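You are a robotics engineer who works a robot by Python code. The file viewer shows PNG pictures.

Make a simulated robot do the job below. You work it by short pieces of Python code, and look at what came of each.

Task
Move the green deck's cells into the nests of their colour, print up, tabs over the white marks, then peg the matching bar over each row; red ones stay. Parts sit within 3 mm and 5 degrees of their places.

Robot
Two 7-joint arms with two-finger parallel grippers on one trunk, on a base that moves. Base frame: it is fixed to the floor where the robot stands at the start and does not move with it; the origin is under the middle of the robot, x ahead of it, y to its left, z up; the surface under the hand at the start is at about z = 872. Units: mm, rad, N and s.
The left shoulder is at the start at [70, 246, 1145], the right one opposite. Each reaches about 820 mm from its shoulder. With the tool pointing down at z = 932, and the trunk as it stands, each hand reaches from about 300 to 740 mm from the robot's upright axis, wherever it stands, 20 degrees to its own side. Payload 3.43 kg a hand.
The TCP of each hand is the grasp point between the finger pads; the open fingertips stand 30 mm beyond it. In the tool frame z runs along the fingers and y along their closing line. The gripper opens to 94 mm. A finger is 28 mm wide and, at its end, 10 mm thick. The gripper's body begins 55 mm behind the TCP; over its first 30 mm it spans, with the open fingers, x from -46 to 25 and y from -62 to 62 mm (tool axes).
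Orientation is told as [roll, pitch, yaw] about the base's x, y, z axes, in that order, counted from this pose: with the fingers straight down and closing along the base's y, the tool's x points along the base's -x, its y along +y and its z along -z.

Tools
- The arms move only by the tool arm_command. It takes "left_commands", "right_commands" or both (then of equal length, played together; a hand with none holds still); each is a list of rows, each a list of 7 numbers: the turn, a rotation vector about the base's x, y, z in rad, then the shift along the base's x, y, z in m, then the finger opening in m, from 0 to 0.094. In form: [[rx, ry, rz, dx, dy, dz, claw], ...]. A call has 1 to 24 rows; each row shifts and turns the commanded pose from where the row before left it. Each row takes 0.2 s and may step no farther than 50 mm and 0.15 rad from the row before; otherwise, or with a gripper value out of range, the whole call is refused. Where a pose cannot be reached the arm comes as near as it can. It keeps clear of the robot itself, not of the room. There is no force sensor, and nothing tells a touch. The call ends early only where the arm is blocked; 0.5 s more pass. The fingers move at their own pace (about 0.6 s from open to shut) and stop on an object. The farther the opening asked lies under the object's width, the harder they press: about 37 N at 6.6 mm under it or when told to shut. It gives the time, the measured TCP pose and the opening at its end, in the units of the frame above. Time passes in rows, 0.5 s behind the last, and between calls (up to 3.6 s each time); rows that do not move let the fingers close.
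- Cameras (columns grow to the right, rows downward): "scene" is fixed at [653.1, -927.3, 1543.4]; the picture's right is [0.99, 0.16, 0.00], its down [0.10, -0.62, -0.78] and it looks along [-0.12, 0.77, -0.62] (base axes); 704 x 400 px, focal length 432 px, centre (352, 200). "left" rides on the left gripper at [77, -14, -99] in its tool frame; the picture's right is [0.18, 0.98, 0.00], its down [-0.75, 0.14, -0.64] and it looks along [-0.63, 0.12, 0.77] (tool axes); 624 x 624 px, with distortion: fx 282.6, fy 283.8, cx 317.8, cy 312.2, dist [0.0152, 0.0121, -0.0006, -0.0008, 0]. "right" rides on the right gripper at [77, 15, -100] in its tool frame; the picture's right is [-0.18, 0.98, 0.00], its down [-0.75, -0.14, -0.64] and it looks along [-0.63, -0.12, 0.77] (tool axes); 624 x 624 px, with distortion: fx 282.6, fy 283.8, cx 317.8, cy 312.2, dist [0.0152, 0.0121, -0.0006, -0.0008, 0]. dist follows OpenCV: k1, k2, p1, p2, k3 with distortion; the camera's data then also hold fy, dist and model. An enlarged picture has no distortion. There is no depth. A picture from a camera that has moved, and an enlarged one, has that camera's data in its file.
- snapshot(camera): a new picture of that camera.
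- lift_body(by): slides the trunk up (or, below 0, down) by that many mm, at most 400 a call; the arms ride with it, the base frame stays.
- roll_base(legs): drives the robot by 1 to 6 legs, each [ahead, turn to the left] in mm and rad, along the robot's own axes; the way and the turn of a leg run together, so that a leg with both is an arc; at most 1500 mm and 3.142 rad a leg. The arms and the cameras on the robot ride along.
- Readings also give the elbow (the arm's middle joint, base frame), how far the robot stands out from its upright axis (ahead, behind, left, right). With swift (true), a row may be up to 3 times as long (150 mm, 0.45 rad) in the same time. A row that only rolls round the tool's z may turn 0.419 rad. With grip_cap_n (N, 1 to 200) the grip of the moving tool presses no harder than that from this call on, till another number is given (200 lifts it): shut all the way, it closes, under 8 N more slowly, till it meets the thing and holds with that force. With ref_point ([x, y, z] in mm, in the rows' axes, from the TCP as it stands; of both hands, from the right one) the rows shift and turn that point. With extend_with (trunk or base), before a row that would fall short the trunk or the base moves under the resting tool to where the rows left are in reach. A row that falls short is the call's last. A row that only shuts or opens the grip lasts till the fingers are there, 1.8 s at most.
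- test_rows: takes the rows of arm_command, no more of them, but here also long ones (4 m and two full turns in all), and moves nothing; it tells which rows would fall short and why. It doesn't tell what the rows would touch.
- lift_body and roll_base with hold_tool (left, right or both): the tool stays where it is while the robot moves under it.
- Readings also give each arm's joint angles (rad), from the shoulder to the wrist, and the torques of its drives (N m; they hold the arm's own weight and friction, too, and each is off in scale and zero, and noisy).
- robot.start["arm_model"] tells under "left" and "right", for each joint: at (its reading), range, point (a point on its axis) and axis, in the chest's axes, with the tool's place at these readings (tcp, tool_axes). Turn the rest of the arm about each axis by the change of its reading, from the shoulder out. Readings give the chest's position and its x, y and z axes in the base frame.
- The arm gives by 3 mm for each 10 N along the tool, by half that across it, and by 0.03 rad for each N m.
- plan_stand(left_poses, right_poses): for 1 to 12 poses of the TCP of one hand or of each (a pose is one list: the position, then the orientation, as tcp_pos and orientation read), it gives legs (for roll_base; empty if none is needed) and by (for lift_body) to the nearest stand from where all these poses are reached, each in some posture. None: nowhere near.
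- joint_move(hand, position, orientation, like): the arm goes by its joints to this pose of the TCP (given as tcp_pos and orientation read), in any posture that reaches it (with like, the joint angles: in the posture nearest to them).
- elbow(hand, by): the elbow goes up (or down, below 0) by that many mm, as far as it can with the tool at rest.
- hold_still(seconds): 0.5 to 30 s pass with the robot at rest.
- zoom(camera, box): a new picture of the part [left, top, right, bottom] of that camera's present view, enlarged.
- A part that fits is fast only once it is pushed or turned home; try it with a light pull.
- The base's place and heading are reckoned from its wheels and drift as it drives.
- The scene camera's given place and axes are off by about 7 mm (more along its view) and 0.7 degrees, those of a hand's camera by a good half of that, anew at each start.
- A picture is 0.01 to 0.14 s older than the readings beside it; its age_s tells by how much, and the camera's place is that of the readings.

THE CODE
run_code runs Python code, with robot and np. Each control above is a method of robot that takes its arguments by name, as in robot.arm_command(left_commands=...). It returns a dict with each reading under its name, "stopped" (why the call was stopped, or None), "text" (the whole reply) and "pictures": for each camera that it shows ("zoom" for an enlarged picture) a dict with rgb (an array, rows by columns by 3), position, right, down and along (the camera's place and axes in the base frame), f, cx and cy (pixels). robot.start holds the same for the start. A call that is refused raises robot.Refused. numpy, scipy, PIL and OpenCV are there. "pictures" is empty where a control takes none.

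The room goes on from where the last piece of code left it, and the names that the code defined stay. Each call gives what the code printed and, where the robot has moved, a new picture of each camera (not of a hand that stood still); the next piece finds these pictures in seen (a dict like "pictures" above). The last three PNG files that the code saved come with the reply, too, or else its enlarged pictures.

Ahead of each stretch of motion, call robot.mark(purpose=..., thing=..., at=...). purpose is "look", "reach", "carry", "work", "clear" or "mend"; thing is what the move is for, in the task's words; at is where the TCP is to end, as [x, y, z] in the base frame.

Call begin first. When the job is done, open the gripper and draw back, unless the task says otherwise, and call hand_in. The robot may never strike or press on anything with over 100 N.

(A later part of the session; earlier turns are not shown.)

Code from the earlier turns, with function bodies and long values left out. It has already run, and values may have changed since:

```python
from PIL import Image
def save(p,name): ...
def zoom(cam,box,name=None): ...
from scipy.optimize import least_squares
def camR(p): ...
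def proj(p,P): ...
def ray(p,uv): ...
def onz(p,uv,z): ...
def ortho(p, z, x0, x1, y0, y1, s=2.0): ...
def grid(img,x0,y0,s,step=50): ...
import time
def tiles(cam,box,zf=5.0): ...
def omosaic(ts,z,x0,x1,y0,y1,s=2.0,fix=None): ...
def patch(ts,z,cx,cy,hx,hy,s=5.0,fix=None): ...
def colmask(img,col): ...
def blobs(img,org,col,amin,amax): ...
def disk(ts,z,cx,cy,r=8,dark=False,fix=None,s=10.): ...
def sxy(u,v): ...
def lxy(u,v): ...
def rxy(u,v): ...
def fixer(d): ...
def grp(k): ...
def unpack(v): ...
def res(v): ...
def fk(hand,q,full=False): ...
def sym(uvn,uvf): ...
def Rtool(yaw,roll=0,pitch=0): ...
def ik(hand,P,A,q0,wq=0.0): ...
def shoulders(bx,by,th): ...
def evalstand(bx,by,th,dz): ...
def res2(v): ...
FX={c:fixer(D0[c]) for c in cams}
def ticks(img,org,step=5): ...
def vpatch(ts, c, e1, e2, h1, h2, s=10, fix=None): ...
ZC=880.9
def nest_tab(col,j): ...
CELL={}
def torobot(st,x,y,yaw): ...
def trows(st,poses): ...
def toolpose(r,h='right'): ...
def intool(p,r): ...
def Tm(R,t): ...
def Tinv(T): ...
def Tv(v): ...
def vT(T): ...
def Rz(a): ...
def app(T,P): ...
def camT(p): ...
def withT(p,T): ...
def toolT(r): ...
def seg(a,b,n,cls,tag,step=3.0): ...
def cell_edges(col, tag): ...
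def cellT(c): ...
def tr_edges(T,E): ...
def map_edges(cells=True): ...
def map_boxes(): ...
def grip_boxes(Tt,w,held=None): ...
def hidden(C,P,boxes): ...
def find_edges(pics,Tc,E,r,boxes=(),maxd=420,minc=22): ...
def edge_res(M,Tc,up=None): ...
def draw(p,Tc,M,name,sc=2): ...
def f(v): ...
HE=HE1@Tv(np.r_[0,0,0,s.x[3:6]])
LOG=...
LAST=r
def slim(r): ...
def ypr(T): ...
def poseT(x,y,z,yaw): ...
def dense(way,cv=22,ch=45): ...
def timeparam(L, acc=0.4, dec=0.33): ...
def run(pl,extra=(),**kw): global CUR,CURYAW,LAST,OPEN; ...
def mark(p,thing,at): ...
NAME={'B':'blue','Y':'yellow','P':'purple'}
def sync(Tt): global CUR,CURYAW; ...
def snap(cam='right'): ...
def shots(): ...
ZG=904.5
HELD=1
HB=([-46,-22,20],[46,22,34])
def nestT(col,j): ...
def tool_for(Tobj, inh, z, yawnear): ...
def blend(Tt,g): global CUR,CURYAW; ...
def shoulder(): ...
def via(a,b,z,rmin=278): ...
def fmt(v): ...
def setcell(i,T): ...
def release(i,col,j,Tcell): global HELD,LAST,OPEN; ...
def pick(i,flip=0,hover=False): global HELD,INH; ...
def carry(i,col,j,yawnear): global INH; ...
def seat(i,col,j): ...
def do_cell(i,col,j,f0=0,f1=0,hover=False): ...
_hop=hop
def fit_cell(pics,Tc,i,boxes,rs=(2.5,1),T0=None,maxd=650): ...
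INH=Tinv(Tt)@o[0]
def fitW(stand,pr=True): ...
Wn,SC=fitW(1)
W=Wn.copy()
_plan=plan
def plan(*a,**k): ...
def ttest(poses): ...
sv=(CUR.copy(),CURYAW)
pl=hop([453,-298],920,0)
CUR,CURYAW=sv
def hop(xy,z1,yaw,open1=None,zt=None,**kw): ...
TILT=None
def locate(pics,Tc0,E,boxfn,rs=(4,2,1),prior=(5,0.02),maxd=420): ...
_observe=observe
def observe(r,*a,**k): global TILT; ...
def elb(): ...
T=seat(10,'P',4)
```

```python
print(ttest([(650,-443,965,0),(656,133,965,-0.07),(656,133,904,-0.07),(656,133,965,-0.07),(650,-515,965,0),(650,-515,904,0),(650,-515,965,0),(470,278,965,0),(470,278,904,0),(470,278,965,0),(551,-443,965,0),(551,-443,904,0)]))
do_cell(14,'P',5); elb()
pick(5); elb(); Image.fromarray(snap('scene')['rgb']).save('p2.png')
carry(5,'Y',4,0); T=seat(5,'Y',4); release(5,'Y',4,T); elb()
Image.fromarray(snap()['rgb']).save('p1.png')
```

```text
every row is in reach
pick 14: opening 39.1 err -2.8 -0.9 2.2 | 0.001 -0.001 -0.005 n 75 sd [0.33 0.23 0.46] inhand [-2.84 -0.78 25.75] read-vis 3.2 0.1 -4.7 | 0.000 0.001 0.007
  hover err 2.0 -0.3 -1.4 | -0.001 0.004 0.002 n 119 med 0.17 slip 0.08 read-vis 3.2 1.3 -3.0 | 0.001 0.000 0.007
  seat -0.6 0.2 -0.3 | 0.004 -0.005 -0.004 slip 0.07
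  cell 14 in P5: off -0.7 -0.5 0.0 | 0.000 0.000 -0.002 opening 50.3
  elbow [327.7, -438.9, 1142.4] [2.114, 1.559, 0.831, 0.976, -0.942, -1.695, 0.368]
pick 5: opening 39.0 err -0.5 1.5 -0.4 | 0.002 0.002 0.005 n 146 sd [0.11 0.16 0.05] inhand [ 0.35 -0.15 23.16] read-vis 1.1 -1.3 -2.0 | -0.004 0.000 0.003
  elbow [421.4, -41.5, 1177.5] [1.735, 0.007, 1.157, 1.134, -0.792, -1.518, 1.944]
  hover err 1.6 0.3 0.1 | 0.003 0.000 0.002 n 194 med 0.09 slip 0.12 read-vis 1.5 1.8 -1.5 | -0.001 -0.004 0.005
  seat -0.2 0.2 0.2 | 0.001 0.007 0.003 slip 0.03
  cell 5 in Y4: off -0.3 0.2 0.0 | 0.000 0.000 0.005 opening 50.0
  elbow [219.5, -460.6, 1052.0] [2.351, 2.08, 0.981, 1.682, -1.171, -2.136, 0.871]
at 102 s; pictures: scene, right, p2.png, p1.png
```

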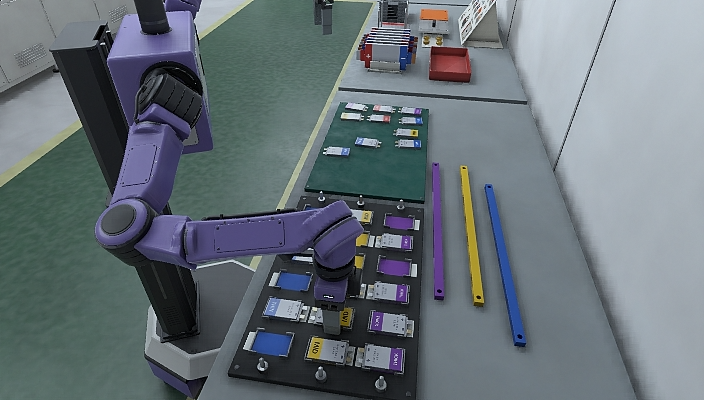

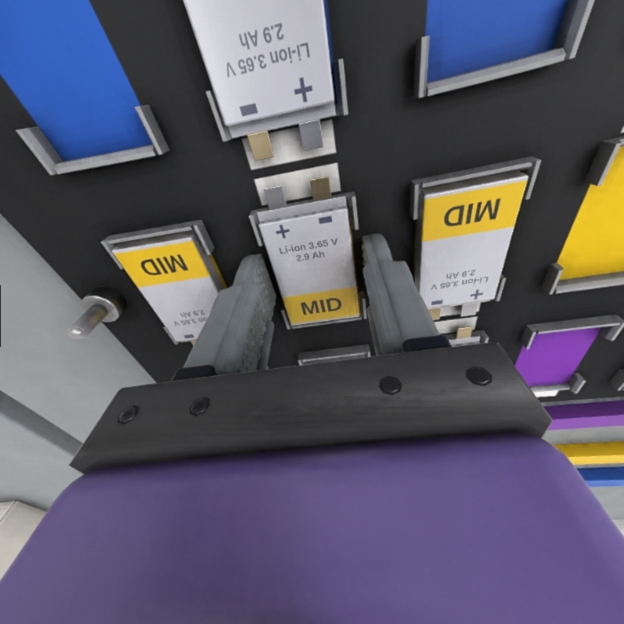

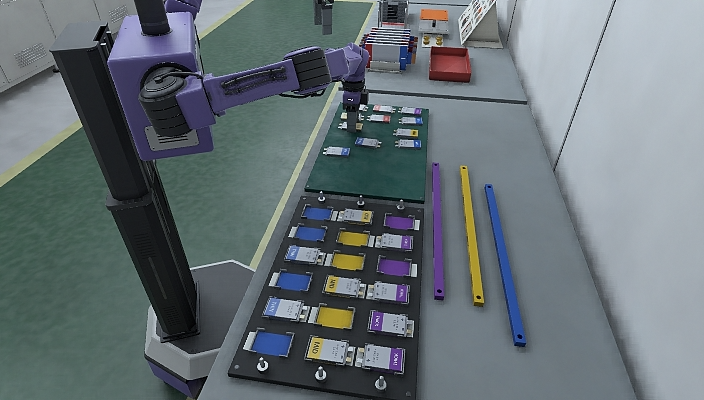

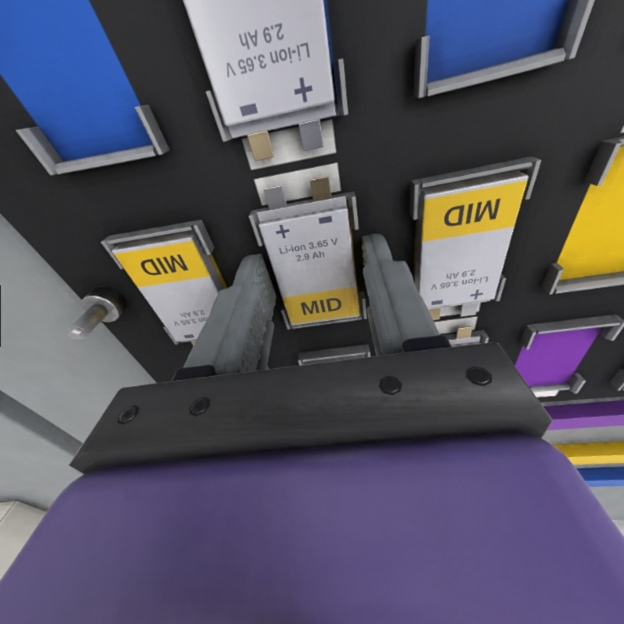

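```python
W,SC=fitW(1)
WC=np.array([(l['Tc']@Tinv(HE))[:3,3] for l in LOG if l['stand']==1]).mean(0)
POS=None
def read2map(r):
    p=app(Tinv(W),r['right_tcp_pos']); return WC+(p-WC)/SC
def locate(pics,Tc0,E,boxfn,rs=(4,2,1),prior=(5,0.02),maxd=420):
    Tc=Tc0.copy(); Hi=Tinv(HE); zc=Hi[:3,2]
    for r in rs:
        M=find_edges(pics,Tc,E,r,boxfn(Tc),maxd)
        def f(v):
            T=Tc0@Tv(v)
            ex=[] if TILT is None else np.repeat(((T[:3,:3]@zc)[:2]-TILT[:2])/0.004,12)
            ep=[] if POS is None else np.repeat(((T@Hi)[:3,3]-POS)/[2.5,2.5,1.6],12)
            return np.r_[edge_res(M,T)/M['s'],v[:3]/prior[0],v[3:]/prior[1],ex,ep]
        s=least_squares(f,vT(Tinv(Tc0)@Tc),loss='cauchy',f_scale=max(1.5,r*1.5),x_scale=[1,1,1,.005,.005,.005]); Tc=Tc0@Tv(s.x)
    M['e']=edge_res(M,Tc); M['cov']=np.linalg.inv(s.jac.T@s.jac)
    return Tc,M
def pick(i,flip=0,hover=False):
    global HELD,INH,POS
    c=CELL[i]; yaw=c['yaw']+flip*np.pi
    mark('reach',NAME[c['col']]+' cell',[*c['xy'],ZG])
    close=[[0,0,0,0,0,0,0.050],[0,0,0,0,0,0,0.035]]
    if hover:
        r=run(hop(c['xy'],ZG+22,yaw,50))
        pics=shots(); Tt,Tc,M=observe(r,pics,Tt0=CUR); d=blend(Tt,0.7); print('  hover err',fmt(d),len(M['e']))
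        assert np.abs(d[:3]).max()<5
        r=run(plan([[*c['xy'],ZG+10],[*c['xy'],ZG]],yaw,50,vmax=22),extra=close)
    else:
        r=run(hop(c['xy'],ZG,yaw,50),extra=close)
    gripped(i)
def gripped(i):
    global HELD,INH,POS
    r=LAST; pics=shots(); HELD=i
    Tr=Tm(Rz(-vT(W)[5])@toolT(r)[:3,:3],read2map(r)); POS=Tr[:3,3].copy()
    try:
        try: Tt,Tc,M=observe(r,pics,Tt0=Tr,heldbox=HB,rs=(2.5,1.5,1)); n=len(M['e'])
        except TypeError: Tt=Tr; Tc=Tt@HE; n=0
    finally: POS=None
    o=fit_cell(pics,Tc,i,[]); I1=Tinv(Tt)@o[0]
    # the centred cell's own edge tells its depth in the fingers
    dz=(I1[1,3]+0.12)/0.29; g=0.7 if abs(dz)>0.8 else 0.3
    Tt=Tt.copy(); Tt[2,3]+=g*dz; Tc=Tt@HE
    T0=o[0].copy(); T0[:3,3]+=-Tt[:3,0]*(-g*dz*0.75)*np.array([1,1,0])
    o=fit_cell(pics,Tc,i,[],T0=T0); INH=Tinv(Tt)@o[0]
    d=blend(Tt,0.5)
    print(f'pick {i}: opening',r['right_gripper_width'],'err',fmt(d),'n',n,'inhand',I1[:3,3].round(2),INH[:3,3].round(2),'vis-read',(Tt[:3,3]-Tr[:3,3]).round(1))
    assert 37.5<r['right_gripper_width']<41 and abs(INH[1,3]+0.12)<0.45 and abs(INH[0,3])<3.5
do_cell(3,'B',1); elb()
do_cell(11,'B',0); elb()
Image.fromarray(snap()['rgb']).save('p1.png')
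```

```text
fit [ 1.3317  0.3729 -1.9504  0.0001 -0.0003  0.0025 -0.0027] rms [0.8984 0.6588 0.8426]
rot [-0.0003  0.0009  0.0027] [0.002  0.004  0.0016]
STOPPED clock: 106.5
left_tcp_pos: [351.5, 416.7, 1159.1]
left_orientation: [-0.001, 0.001, 0.455]
left_gripper_width: 94.0
left_joint angles: [2.7, 0.527, 0.604, 1.611, -0.136, -1.738, 1.075]
left_joint torques: [12.91, -2.38, 6.26, -6.03, 0.02, -0.01, 0.06]
left_elbow: [19.9, 429.2, 1368.6]
right_tcp_pos: [454.7, 123.4, 901.8]
right_orientation: [0.001, 0.001, 0.033]
right_gripper_width: 39.2
right_joint angles: [1.876, 0.536, 1.084, 1.847, -0.99, -1.41, 2.035]
right_joint torques: [10.39, 0.48, 10.83, -0.8, 0.01, 0.08, -0.07]
right_elbow: [454.0, -191.1, 1212.5]
right joints allow a turn about the tool's z of: [1.92, -5.411]
trunk travel left (down, up): [-725.0, 115.0]
robot x, y, heading: [4.3, 0.1, 0.454]
stands out: [558.0, 272.0, 456.0, 444.0]
chest position: [-0.8, 0.5, 1144.5]
chest axes: [[0.8986, 0.4388, -0.0001], [-0.4388, 0.8986, -0.0001], [0.0001, 0.0001, 1.0]]
stopped in row 20 (right hand): the arm was blocked; the commanded pose is now the measured one
Traceback (most recent call last):
  File "code34", line 49, in <module>
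    do_cell(3,'B',1); elb()
    ~~~~~~~^^^^^^^^^
  File "code26", line 68, in do_cell
    pick(i,f0,hover); carry(i,col,j,f1*np.pi); T=seat(i,col,j); release(i,col,j,T)
    ~~~~^^^^^^^^^^^^
  File "code34", line 30, in pick
    r=run(hop(c['xy'],ZG,yaw,50),extra=close)
  File "code21", line 46, in run
    if r['stopped']: print('STOPPED',r['text']); raise RuntimeError(r['stopped'])
                                                 ^^^^^^^^^^^^^^^^^^^^^^^^^^^^^^^^
RuntimeError: stopped in row 20 (right hand): the arm was blocked; the commanded pose is now the measured one
at 107 s; pictures: scene, right
```

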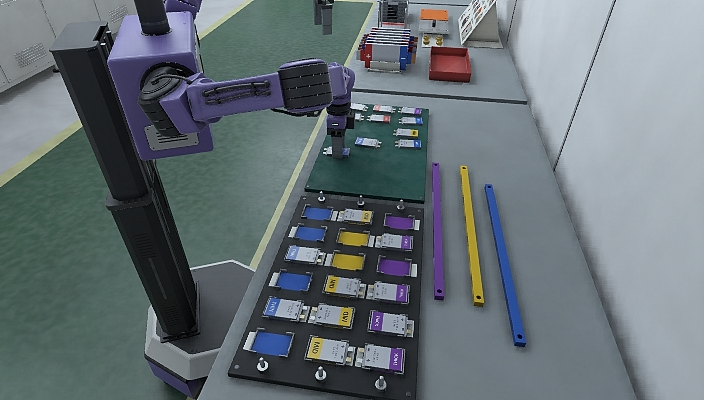

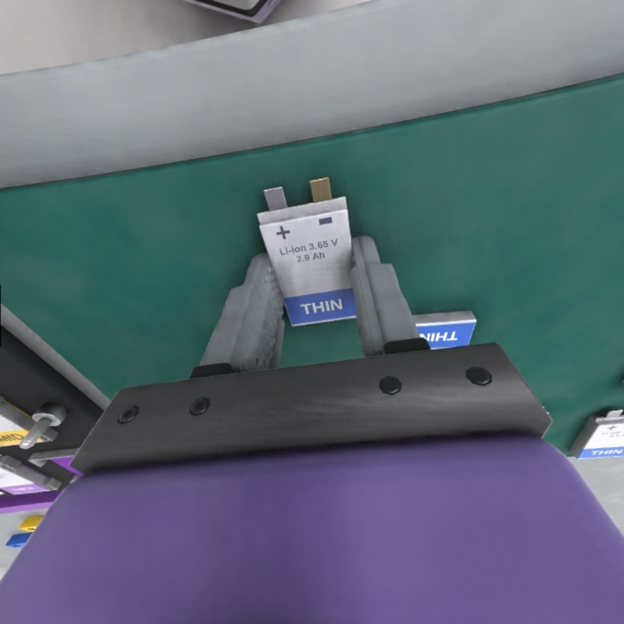

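```python
CUR=Tm(Rz(-vT(W)[5])@toolT(LAST)[:3,:3],read2map(LAST)); sync(CUR); OPEN=35.
print(fmt(ypr(CUR)), CELL[3])
sv=(CUR.copy(),CURYAW)
gripped(3)
zoom('scene',[300,120,390,171]); zoom('scene',[200,30,400,144])
for l in LOG[-8:]: print(fmt(ypr(l['Tc']@Tinv(HE))),l['r']['right_joint torques'],l['r']['right_joint angles'])
```

```text
454.0 124.2 903.7 | 0.001 0.001 0.030 {'col': 'B', 'xy': array([453.2249, 123.2183]), 'yaw': np.float64(0.034317471449995626), 'tab': -1}
pick 3: opening 39.2 err -0.5 -0.1 -0.1 | -0.000 0.000 0.007 n 11 inhand [-0.01  0.02 22.58] [-0.13 -0.01 22.72] vis-read [-0.5 -0.1 -0.1]
649.2 -515.0 921.3 | -0.001 0.004 0.004 [5.34, -8.57, 10.01, -0.28, 0.03, 0.03, -0.11] [2.142, 1.562, 0.859, 0.974, -0.946, -1.758, 0.393]
647.9 -514.9 906.3 | -0.003 0.003 -0.002 [5.3, -8.23, 9.93, 0.11, 0.33, -0.01, -0.12] [2.114, 1.555, 0.831, 0.972, -0.939, -1.695, 0.367]
647.7 -514.5 905.7 | -0.004 0.001 0.001 [5.07, -8.38, 9.66, -0.82, 0.07, 0.01, -0.09] [2.114, 1.559, 0.831, 0.976, -0.942, -1.695, 0.368]
469.4 279.8 904.1 | 0.002 0.002 -0.006 [11.87, 1.13, 9.81, -2.42, 0.09, -0.08, -0.11] [1.735, 0.007, 1.157, 1.134, -0.792, -1.518, 1.944]
553.5 -442.8 920.2 | 0.003 0.000 0.004 [2.61, -8.87, 11.75, 2.48, -0.01, 0.02, -0.14] [2.318, 2.058, 1.031, 1.688, -1.121, -2.169, 0.899]
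551.9 -443.4 904.2 | 0.001 -0.005 0.005 [1.89, -9.11, 9.95, 2.34, 0.09, 0.06, -0.07] [2.353, 2.08, 0.981, 1.681, -1.171, -2.136, 0.867]
551.7 -443.2 904.1 | -0.000 -0.002 0.005 [2.06, -8.52, 10.35, 2.36, 0.08, 0.02, -0.1] [2.351, 2.08, 0.981, 1.682, -1.171, -2.136, 0.871]
453.5 124.1 903.5 | 0.001 0.001 0.037 [10.39, 0.48, 10.83, -0.8, 0.01, 0.08, -0.07] [1.876, 0.536, 1.084, 1.847, -0.99, -1.41, 2.035]
at 107 s; pictures: 288_zoom.png, 289_zoom.png, 290_zoom.png
```

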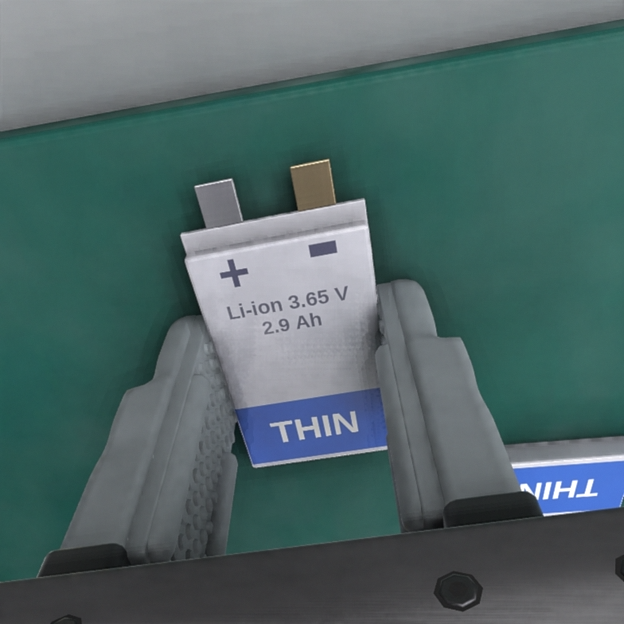

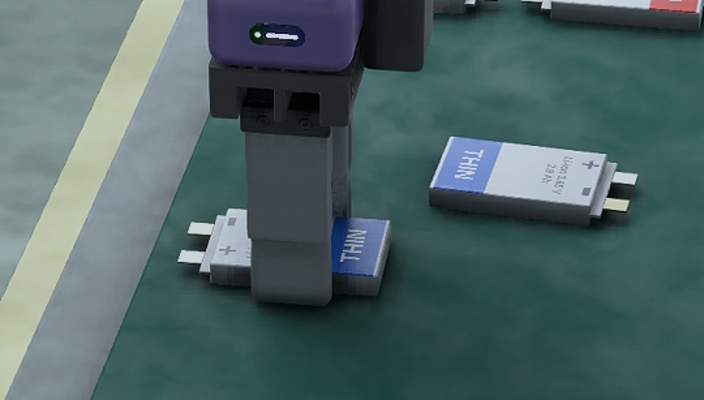

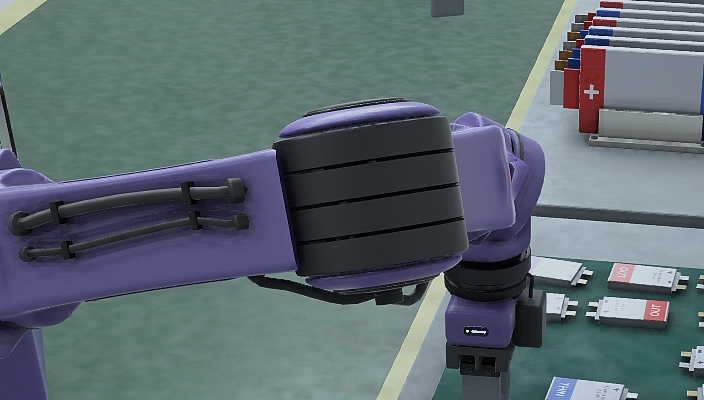

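```python
ZG=905.2
carry(3,'B',1,0); T=seat(3,'B',1); release(3,'B',1,T); elb()
do_cell(11,'B',0); elb()
Image.fromarray(snap()['rgb']).save('p1.png')
```

```text
hover err 0.1 -0.6 0.4 | 0.001 -0.000 0.001 n 165 med 0.09 slip 1.11 read-vis 2.6 0.0 -1.8 | 0.000 0.001 0.005
Traceback (most recent call last):
  File "code36", line 3, in <module>
    carry(3,'B',1,0); T=seat(3,'B',1); release(3,'B',1,T); elb()
    ~~~~~^^^^^^^^^^^
  File "code26", line 57, in carry
    assert np.abs(d[:3]).max()<3.5 and slip<1 and np.median(abs(M['e']))<0.3
           ^^^^^^^^^^^^^^^^^^^^^^^^^^^^^^^^^^^^^^^^^^^^^^^^^^^^^^^^^^^^^^^^^
AssertionError
at 110 s; pictures: scene, right, 294_zoom.png
```

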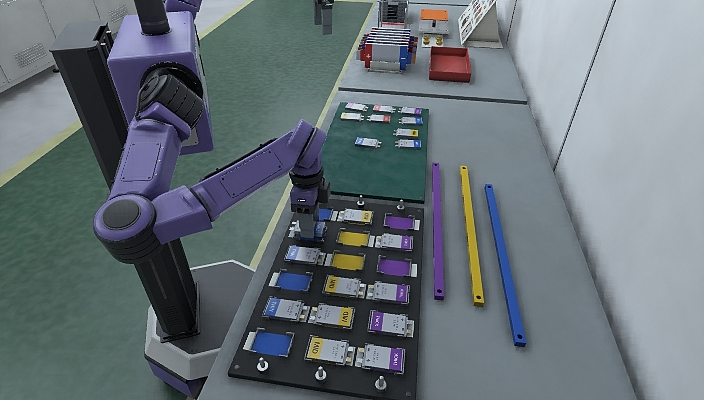

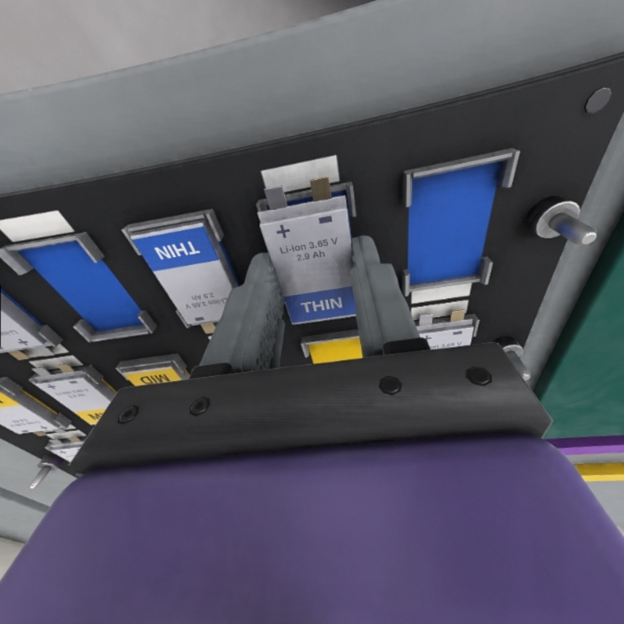

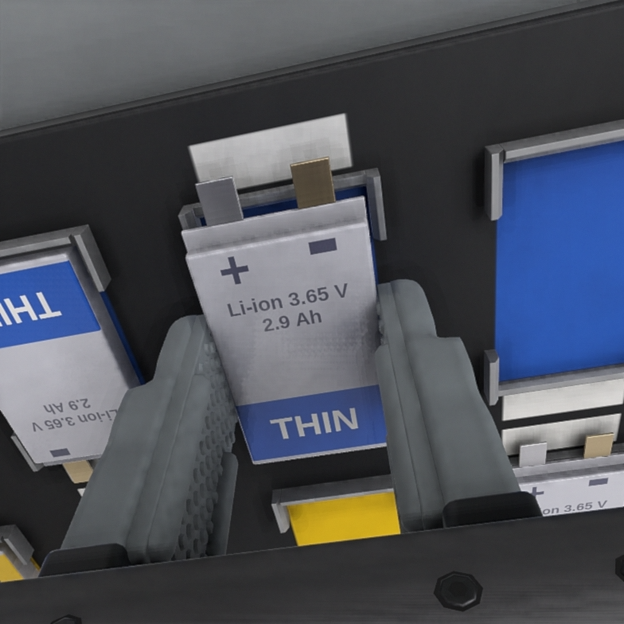

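```python
print(INH.round(3))
pics=[snap(),zoom('right',[240,165,400,325])]
Tt,Tc,M=observe(LAST,pics,Tt0=CUR,heldbox=HB,log=False)
for dz in (0,0.7,1.4):
    I=INH.copy(); I[2,3]+=dz; I[0,3]-=0.75*dz
    o=fit_cell(pics,Tc,3,[],T0=Tt@I); print((Tinv(Tt)@o[0])[:3,3].round(2),o[1:])
q=[withT(p,Tinv(Tt@INH)@Tc) for p in pics]
Image.fromarray(ticks(*patch(q,0,0,0,50,30,8))).save('p1.png')
Zs=zoom('scene',[275,195,355,241])
Image.fromarray(Zs['rgb']).save('p2.png')
```

```text
[[ 1.    -0.003  0.001  0.948]
 [-0.003 -1.     0.001  0.259]
 [ 0.001 -0.001 -1.    22.725]
 [ 0.     0.     0.     1.   ]]
[ 0.95  0.23 22.72] (42, array([0.0231, 0.0683, 0.0024]), np.float64(0.009381267322342457))
[ 0.42  0.08 23.42] (42, array([0.0229, 0.068 , 0.0023]), np.float64(0.006854550234671353))
[-0.13 -0.06 24.12] (42, array([0.0229, 0.0679, 0.0023]), np.float64(0.007432556344171892))
at 110 s; pictures: p1.png, p2.png
```

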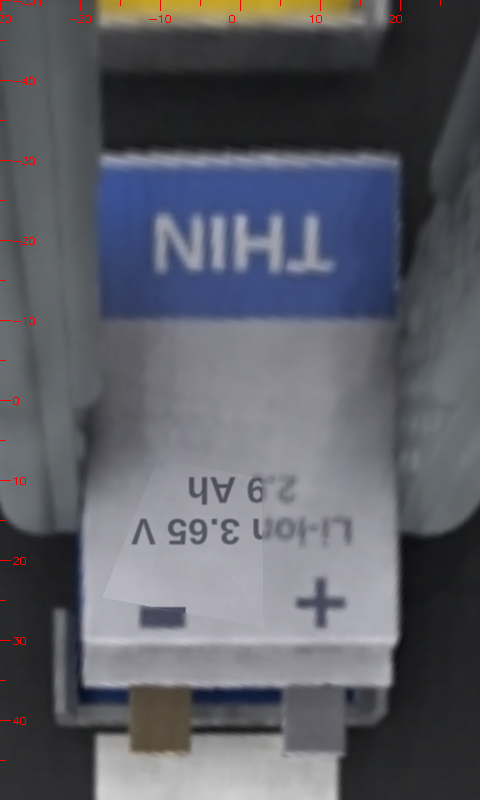

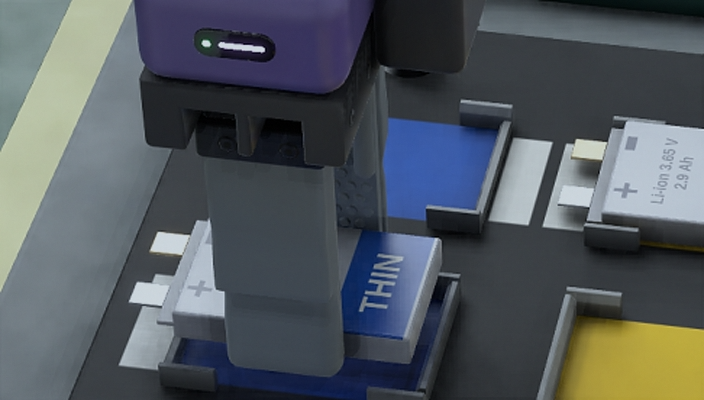

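```python
INH=Tinv(Tt)@o[0]
def pick(i,flip=0,hover=False):
    global LAST,OPEN
    c=CELL[i]; yaw=c['yaw']+flip*np.pi
    mark('reach',NAME[c['col']]+' cell',[*c['xy'],ZG])
    if hover:
        r=run(hop(c['xy'],ZG+22,yaw,50))
        pics=shots(); Tt,Tc,M=observe(r,pics,Tt0=CUR); d=blend(Tt,0.7); print('  hover err',fmt(d),len(M['e']))
        assert np.abs(d[:3]).max()<5
        r=run(plan([[*c['xy'],ZG+10],[*c['xy'],ZG]],yaw,50,vmax=22))
    else:
        r=run(hop(c['xy'],ZG,yaw,50))
    e=read2map(r)-[*c['xy'],ZG]; print('  before closing',e.round(1)); assert np.abs(e).max()<4
    LAST=robot.arm_command(right_commands=[[0,0,0,0,0,0,0.035]]); OPEN=35.
    if LAST['stopped']: print(LAST['text']); raise RuntimeError(LAST['stopped'])
    gripped(i)
T=seat(3,'B',1); release(3,'B',1,T); elb()
do_cell(11,'B',0); elb()
Image.fromarray(snap()['rgb']).save('p1.png')
```

```text
seat 0.5 -0.3 0.5 | 0.000 0.001 0.000 slip 0.04
  cell 3 in B1: off 0.2 -0.3 0.0 | 0.000 0.000 0.000 opening 50.3
  elbow [220.7, -466.5, 1060.2] [2.243, 2.047, 0.833, 2.381, -1.143, -2.096, 1.593]
  before closing [0.4 1.3 0.1]
pick 11: opening 39.0 err -0.1 1.0 0.4 | -0.004 -0.000 0.001 n 19 inhand [-1.16 -0.14 24.72] [-1.15 -0.14 24.69] vis-read [-0.4 -0.5  0.1]
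  hover err -0.6 -0.6 0.2 | -0.000 -0.000 -0.005 n 120 med 0.13 slip 0.01 read-vis 2.6 0.3 -3.0 | 0.000 0.002 0.005
  seat -0.2 -0.1 -0.6 | 0.003 0.000 -0.003 slip 0.0
  cell 11 in B0: off -0.2 0.0 0.0 | 0.000 0.000 -0.007 opening 50.2
  elbow [298.4, -450.8, 1115.6] [2.258, 1.7, 0.723, 2.381, -1.168, -1.838, 1.759]
at 120 s; pictures: scene, right, p1.png
```

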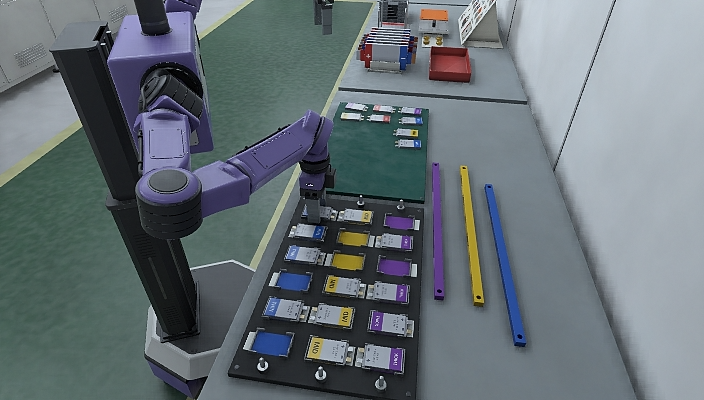

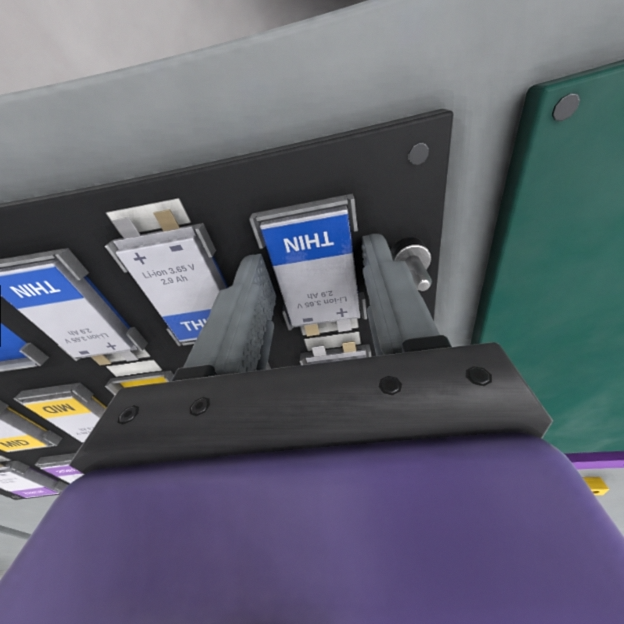

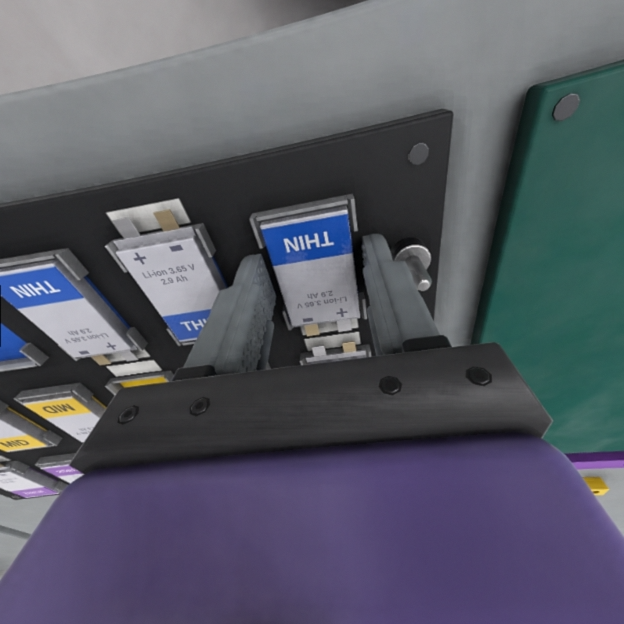

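```python
def emu(poses,b2=(66,53),dth=0.45):
    out=[(*CUR[:2,3],990,CURYAW)]
    for x,y,z,w in poses:
        p=Rz(-dth)@np.array([x-b2[0],y-b2[1],0]); out.append((p[0],p[1],z,w-dth))
    return ttest(out)
print(emu([(657,203,965,0.09),(657,203,905,0.09),(657,203,965,0.09),(590,-150,965,0),(453,-371,965,0),(453,-371,905,0),(453,-371,965,0),(590,-150,965,0),(656,350,965,0.11),(656,350,905,0.11),(656,350,965,0.11),(610,-100,965,0),(453,-515,965,0),(453,-515,905,0)]))
print(emu([(453,345,965,0.03),(453,345,905,0.03),(640,50,965,0),(551,-226,965,0),(551,-226,905,0),(640,50,965,0),(457,419,965,-0.15),(457,419,905,-0.15),(640,100,965,0),(650,-154,905,0),(650,419,965,-0.07),(650,419,905,-0.07),(650,-299,905,-3.14)]))
print(emu([(650,419,905,-0.07),(650,-299,905,-3.14),(738,-118,965,-1.55),(738,-118,895,-1.55),(650,-335,960,-1.57),(650,-335,910,-1.57),(815,-121,895,-1.55),(551,-335,960,-1.57),(551,-335,910,-1.57),(880,-200,960,-1.55),(880,-200,895,-1.55),(453,-335,960,-1.57),(453,-335,905,-1.57),(453,-335,1000,-1.57)]))
ts=tiles('scene',[235,195,430,400],4)
Image.fromarray(grid(omosaic(ts,ZC,390,715,-590,-90,2.8,FX['scene']),390,-590,2.8)).save('p1.png')
```

```text
right hand would fall short: row 6, 7, 8, 9, 14, 15 (row 6: joint 2 at its end (1 is at the shoulder); short by 255.0 mm and 0.0 rad; another posture of the arm reaches the last pose; with extend_with the robot looks for a place from which the rows are in reach)
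right hand would fall short: row 5, 6, 7 (row 5: joint 2 at its end (1 is at the shoulder); short by 90.0 mm and 0.0 rad; another posture of the arm reaches the last pose; with extend_with the robot looks for a place from which the rows are in reach)
every row is in reach
at 120 s; pictures: scene, p1.png
```

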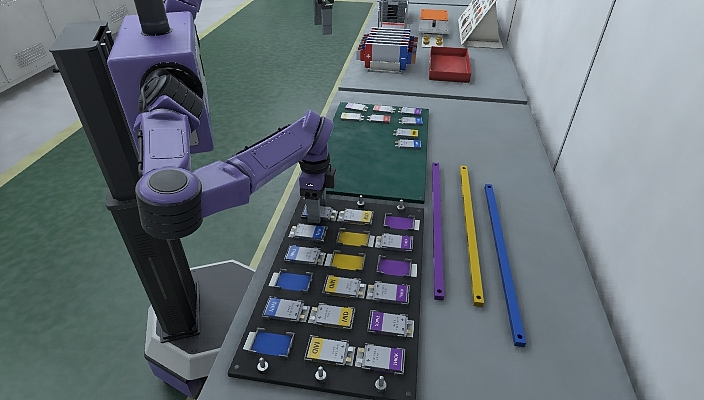

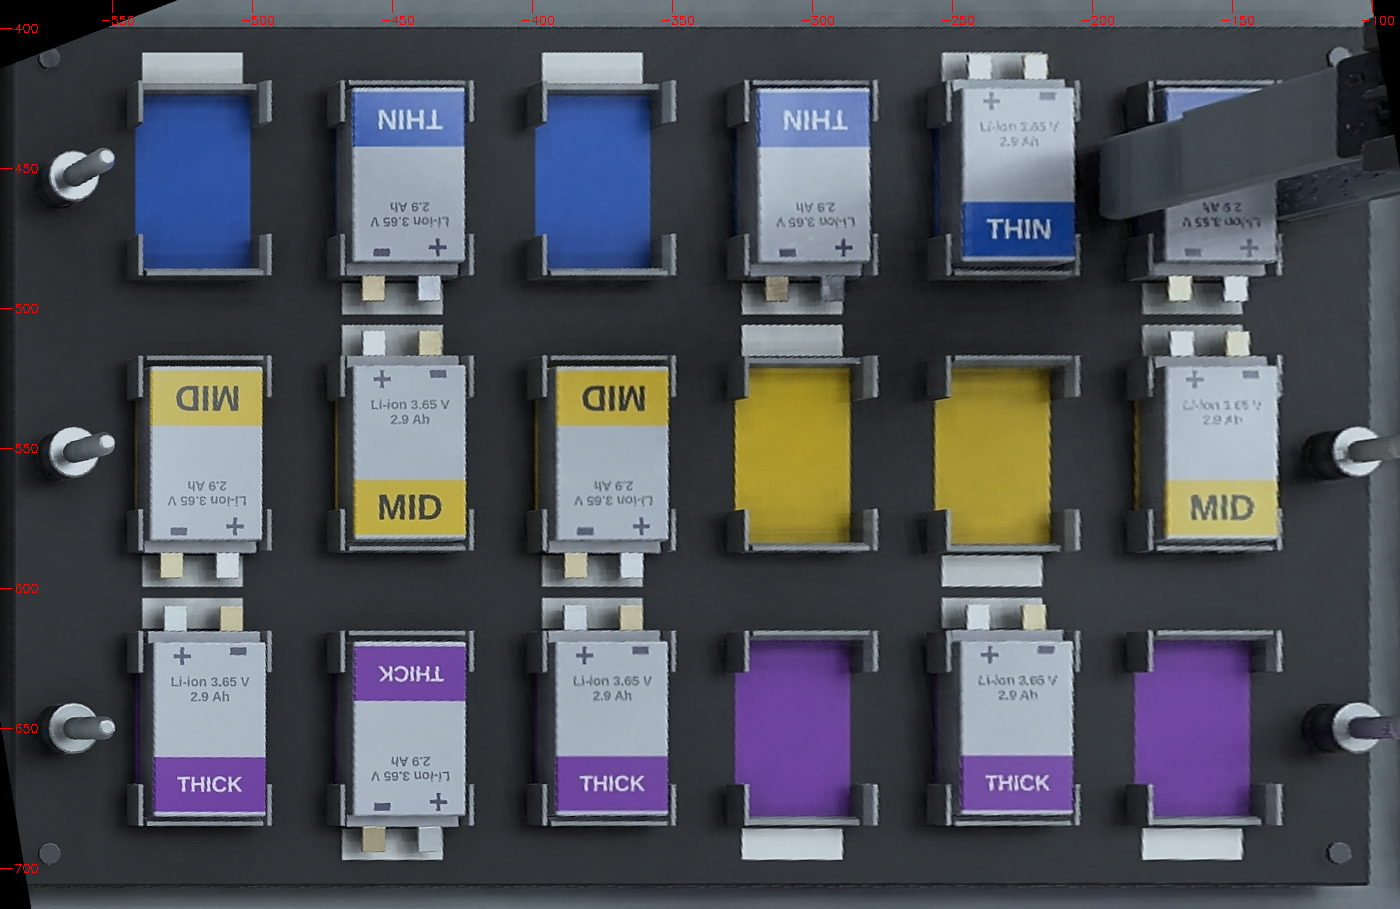

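```python
chunks=[[(657,203,965,0.09),(657,203,905,0.09),(657,203,965,0.09),(590,-150,965,0),(453,-371,965,0),(453,-371,905,0),(453,-371,965,0),(590,-150,965,0),(656,350,965,0.11),(656,350,905,0.11),(656,350,965,0.11),(610,-100,965,0),(453,-515,965,0),(453,-515,905,0)],
[(453,345,965,0.03),(453,345,905,0.03),(640,50,965,0),(551,-226,965,0),(551,-226,905,0),(640,50,965,0),(457,419,965,-0.15),(457,419,905,-0.15),(640,100,965,0),(650,-154,905,0),(650,419,965,-0.07),(650,419,905,-0.07),(650,-299,905,-3.14)],
[(650,419,905,-0.07),(650,-299,905,-3.14),(738,-118,965,-1.55),(738,-118,895,-1.55),(650,-335,960,-1.57),(650,-335,910,-1.57),(815,-121,895,-1.55),(551,-335,960,-1.57),(551,-335,910,-1.57),(880,-200,960,-1.55),(880,-200,895,-1.55),(453,-335,960,-1.57),(453,-335,905,-1.57),(453,-335,1000,-1.57)]]
t0=time.time()
for th in (0.45,0.55,0.65,0.75):
    for sh in ((295,-50),(290,-20)):
        b=np.array(sh)-(Rz(th)@[70,-246,0])[:2]
        print(th,sh,b.round(0),'left hand',(b+(Rz(th)@[499,221,0])[:2]).round(0))
        for ch in chunks:
            try: print('    ',emu(ch,b,th-0.454)[:150])
            except Exception as e: print('    ',e)
print(time.time()-t0)
```

```text
0.45 (295, -50) [125. 141.] left hand [478. 557.]
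     right hand would fall short: row 6, 7, 8, 9 (row 6: joint 2 at its end (1 is at the shoulder); short by 95.0 mm and 0.0 rad; another posture of the ar
     every row is in reach
     every row is in reach
0.45 (290, -20) [120. 171.] left hand [473. 587.]
     right hand would fall short: row 6, 7, 8, 9 (row 6: joint 2 at its end (1 is at the shoulder); short by 86.0 mm and 0.0 rad; another posture of the ar
     every row is in reach
     every row is in reach
0.55 (295, -50) [107. 123.] left hand [417. 572.]
     right hand would fall short: row 6, 7, 8, 9, 14, 15 (row 6: joint 2 at its end (1 is at the shoulder); short by 137.0 mm and 0.0 rad; another posture 
     every row is in reach
     every row is in reach
0.55 (290, -20) [102. 153.] left hand [412. 602.]
     right hand would fall short: row 6, 7, 8, 9, 14 (row 6: joint 2 at its end (1 is at the shoulder); short by 137.0 mm and 0.0 rad; another posture of t
     every row is in reach
     every row is in reach
0.65 (295, -50) [ 90. 103.] left hand [354. 581.]
     right hand would fall short: row 6, 7, 8, 9, 14, 15 (row 6: joint 2 at its end (1 is at the shoulder); short by 171.0 mm and 0.0 rad; another posture 
     every row is in reach
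     every row is in reach
0.65 (290, -20) [ 85. 133.] left hand [349. 611.]
     right hand would fall short: row 6, 7, 8, 9, 14, 15 (row 6: joint 2 at its end (1 is at the shoulder); short by 174.0 mm and 0.0 rad; another posture 
     every row is in reach
     every row is in reach
0.75 (295, -50) [76. 82.] left hand [291. 584.]
     right hand would fall short: row 6, 7, 8, 9, 14, 15 (row 6: joint 2 at its end (1 is at the shoulder); short by 202.0 mm and 0.0 rad; another posture 
     right hand would fall short: row 5, 6 (row 5: joint 2 at its end (1 is at the shoulder); short by 26.0 mm and 0.0 rad; another posture of the arm reac
     every row is in reach
0.75 (290, -20) [ 71. 112.] left hand [286. 614.]
     right hand would fall short: row 6, 7, 8, 9, 14, 15 (row 6: joint 2 at its end (1 is at the shoulder); short by 210.0 mm and 0.0 rad; another posture 
     right hand would fall short: row 5, 6 (row 5: joint 2 at its end (1 is at the shoulder); short by 36.0 mm and 0.0 rad; another posture of the arm reac
     every row is in reach
28.571381330490112
at 120 s; pictures: scene
```

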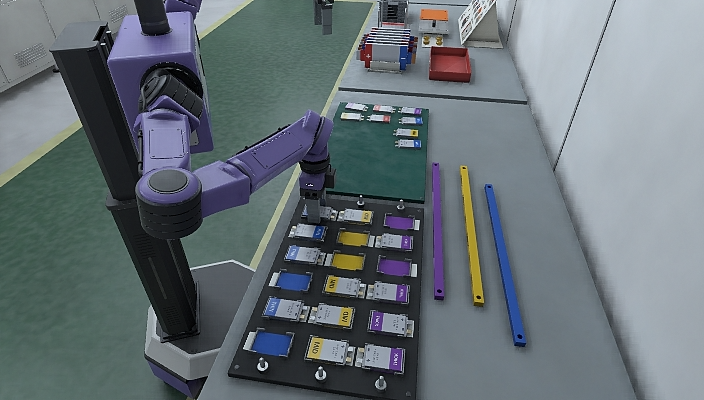

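```python
def cyc(c,n,v,w0=0,w1=0): return [(*c,965,w0),(*c,905,w0),(*c,965,w0)]+[(*x,965,(w0+w1)/2) for x in v]+[(*n,965,w1),(*n,905,w1),(*n,965,w1)]
for th,sh in ((0.65,(295,-50)),(0.9,(302,-45))):
    b=np.array(sh)-(Rz(th)@[70,-246,0])[:2]
    for nm,ch in [('17-B5 wide',cyc((656,350),(453,-515),[(680,-350)])),
                  ('15-B3 wide',cyc((657,203),(453,-371),[(680,-330)])),
                  ('17-B3',cyc((656,350),(453,-371),[(600,-150)])),
                  ('18 then 15-B3',cyc((650,419),(650,-154),[])+cyc((657,203),(453,-371),[(590,-150)])),
                  ('18 turned then 15-B3',cyc((650,419),(650,-299),[],0,-3.14)+cyc((657,203),(453,-371),[(590,-150)])),
                  ('15 at pi -B3 at pi',cyc((657,203),(453,-371),[(590,-150)],3.14,3.14)),
                  ]:
        try: print(th,nm,emu(ch,b,th-0.454)[:130])
        except Exception as e: print('    ',e)
```

```text
0.65 17-B5 wide every row is in reach
0.65 15-B3 wide right hand would fall short: row 6, 7, 8 (row 6: joint 2 at its end (1 is at the shoulder); short by 108.0 mm and 0.0 rad; another
0.65 17-B3 right hand would fall short: row 6, 7, 8 (row 6: joint 2 at its end (1 is at the shoulder); short by 166.0 mm and 0.0 rad; another
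0.65 18 then 15-B3 right hand would fall short: row 12, 13, 14 (row 12: joint 2 at its end (1 is at the shoulder); short by 171.0 mm and 0.0 rad; ano
0.65 18 turned then 15-B3 every row is in reach
0.65 15 at pi -B3 at pi right hand would fall short: row 6, 7, 8 (row 6: joint 2 at its end (1 is at the shoulder); short by 171.0 mm and 0.0 rad; another
0.9 17-B5 wide every row is in reach
0.9 15-B3 wide right hand would fall short: row 6, 7, 8 (row 6: joint 2, 6 at its end (1 is at the shoulder); short by 182.0 mm and 0.0 rad; anot
0.9 17-B3 right hand would fall short: row 6, 7, 8 (row 6: joint 2 at its end (1 is at the shoulder); short by 250.0 mm and 0.0 rad; another
0.9 18 then 15-B3 right hand would fall short: row 12, 13, 14 (row 12: joint 2 at its end (1 is at the shoulder); short by 254.0 mm and 0.0 rad; ano
0.9 18 turned then 15-B3 every row is in reach
0.9 15 at pi -B3 at pi right hand would fall short: row 6, 7, 8 (row 6: joint 2 at its end (1 is at the shoulder); short by 255.0 mm and 0.0 rad; another
at 120 s; pictures: scene
```

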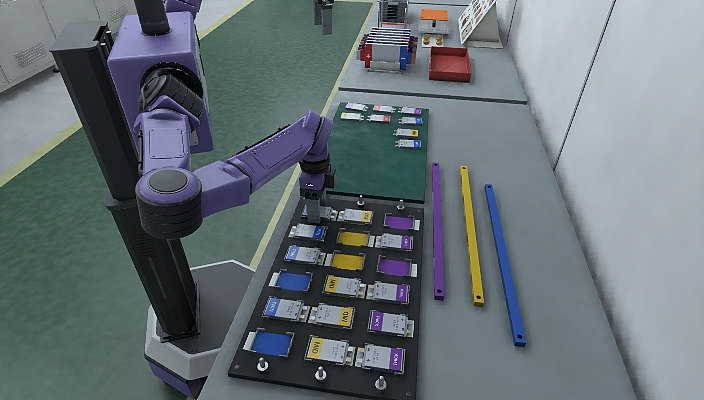

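```python
b=100*np.array([np.cos(0.614),np.sin(0.614)])*0.9957; ok=True
first=cyc((650,419),(650,-299),[],-0.07,-3.14)
for ch in (first+cyc((657,203),(453,-371),[(600,-170)]),first+cyc((656,350),(453,-515),[(610,-170)]),first+cyc((453,345),(551,-226),[(640,0)]),chunks[2],cyc((457,419),(650,-154),[])):
    t=emu(ch,b,0.32); print(t[:140]); ok&='every row' in t
assert ok
mark('clear','blue cell',[*CUR[:2,3],990])
r=run(plan([[*CUR[:2,3],950],[*CUR[:2,3],990]],CURYAW))
pics=shots(); Tt,Tc,M=observe(r,pics,Tt0=CUR); print(fmt(ypr(Tt)),fmt(ypr(CUR))); blend(Tt,0.6)
R_before=toolT(r); CUR_before=CUR.copy()
p=Rz(0.32)@np.r_[CUR[:2,3],0]+np.r_[b,0]
mark('reach','purple cell at the far end of the deck',[p[0],p[1],990])
LAST=robot.roll_base(legs=[[100,0.32]]); print(LAST['text'])
```

```text
every row is in reach
every row is in reach
every row is in reach
every row is in reach
every row is in reach
451.2 -153.8 990.3 | 0.001 -0.001 -0.008 451.8 -154.0 990.0 | 0.000 0.000 -0.004
clock: 123.3
left_tcp_pos: [285.8, 565.5, 1160.1]
left_orientation: [0.001, -0.001, 0.775]
left_gripper_width: 94.0
left_joint angles: [2.702, 0.527, 0.602, 1.611, -0.136, -1.738, 1.073]
left_joint torques: [12.22, -1.94, 5.85, -6.56, 0.09, -0.1, 0.04]
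left_elbow: [-35.7, 468.4, 1366.5]
right_tcp_pos: [560.9, 54.6, 987.9]
right_orientation: [-0.002, 0.002, 0.315]
right_gripper_width: 50.2
right_joint angles: [2.344, 1.688, 0.937, 2.393, -0.785, -2.14, 1.934]
right_joint torques: [4.29, -5.82, 9.71, -0.13, 0.06, -0.02, -0.06]
right_elbow: [511.7, -273.1, 1128.8]
trunk travel left (down, up): [-725.0, 115.0]
robot x, y, heading: [85.1, 60.4, 0.771]
stands out: [559.0, 272.0, 457.0, 606.0]
chest position: [83.3, 58.6, 1144.5]
chest axes: [[0.7152, 0.6989, -0.0011], [-0.6989, 0.7152, -0.0005], [0.0005, 0.0011, 1.0]]
at 123 s; pictures: scene, right, left, 380_zoom.png
```

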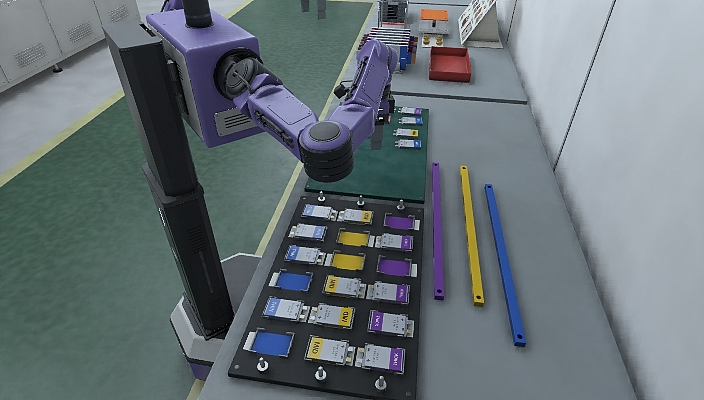

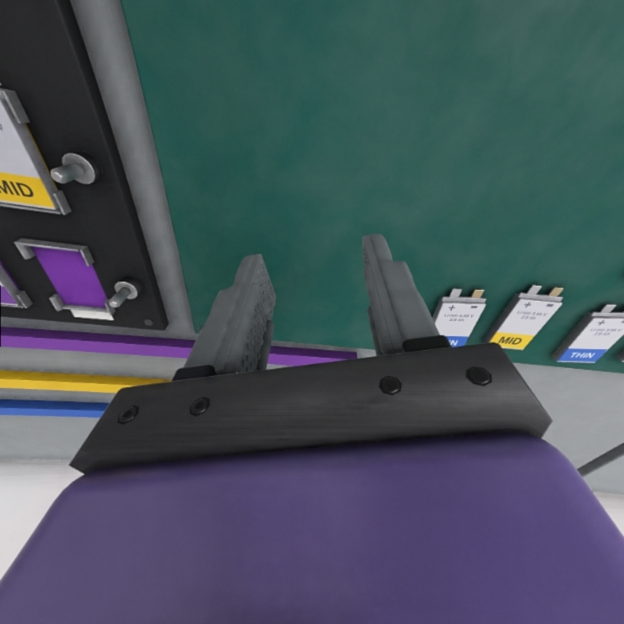

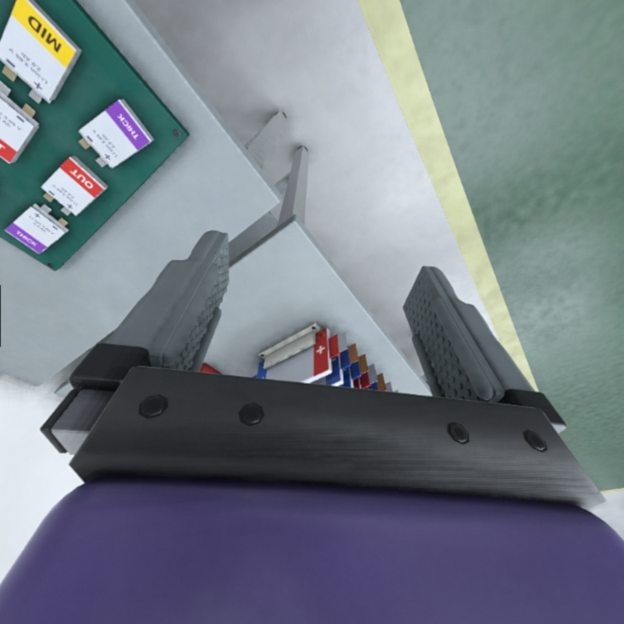

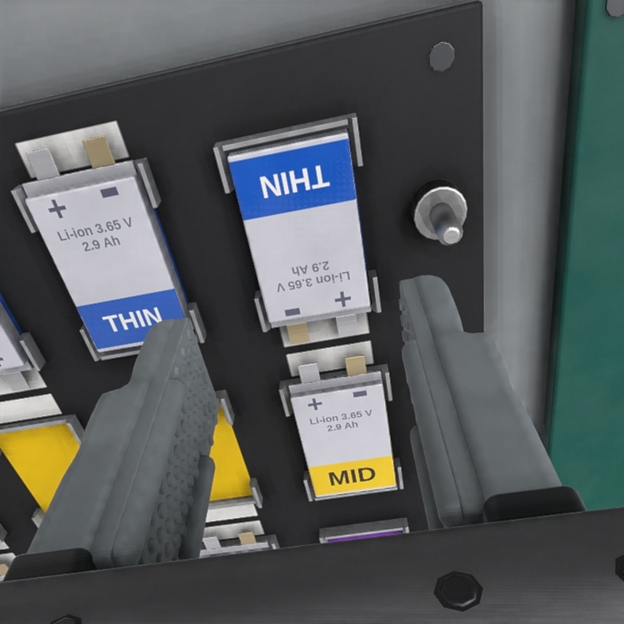

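```python
STAND=2
pics=[snap(),zoom('right',[0,130,220,350]),zoom('right',[404,200,624,420])]
Tr=Tm(Rz(-vT(W)[5])@toolT(LAST)[:3,:3],read2map(LAST))
Tt,Tc,M=observe(LAST,pics,Tt0=Tr,rs=(7,4,2,1),maxd=600,name='p1.png')
print(len(M['e']),np.median(abs(M['e'])),'\nvis',fmt(ypr(Tt)),'\nread',fmt(ypr(Tr)),np.sqrt(np.diag(M['cov'])))
print(ttest([(*Tt[:2,3],990,0.31)])[:50])
```

```text
85 0.08052939707874884 
vis 560.5 54.2 988.5 | -0.004 0.003 0.309 
read 560.3 55.0 990.0 | -0.002 0.002 0.312 [0.2517 0.4225 0.2643 0.0009 0.0007 0.001 ]
every row is in reach
at 123 s; pictures: scene, p1.png
```

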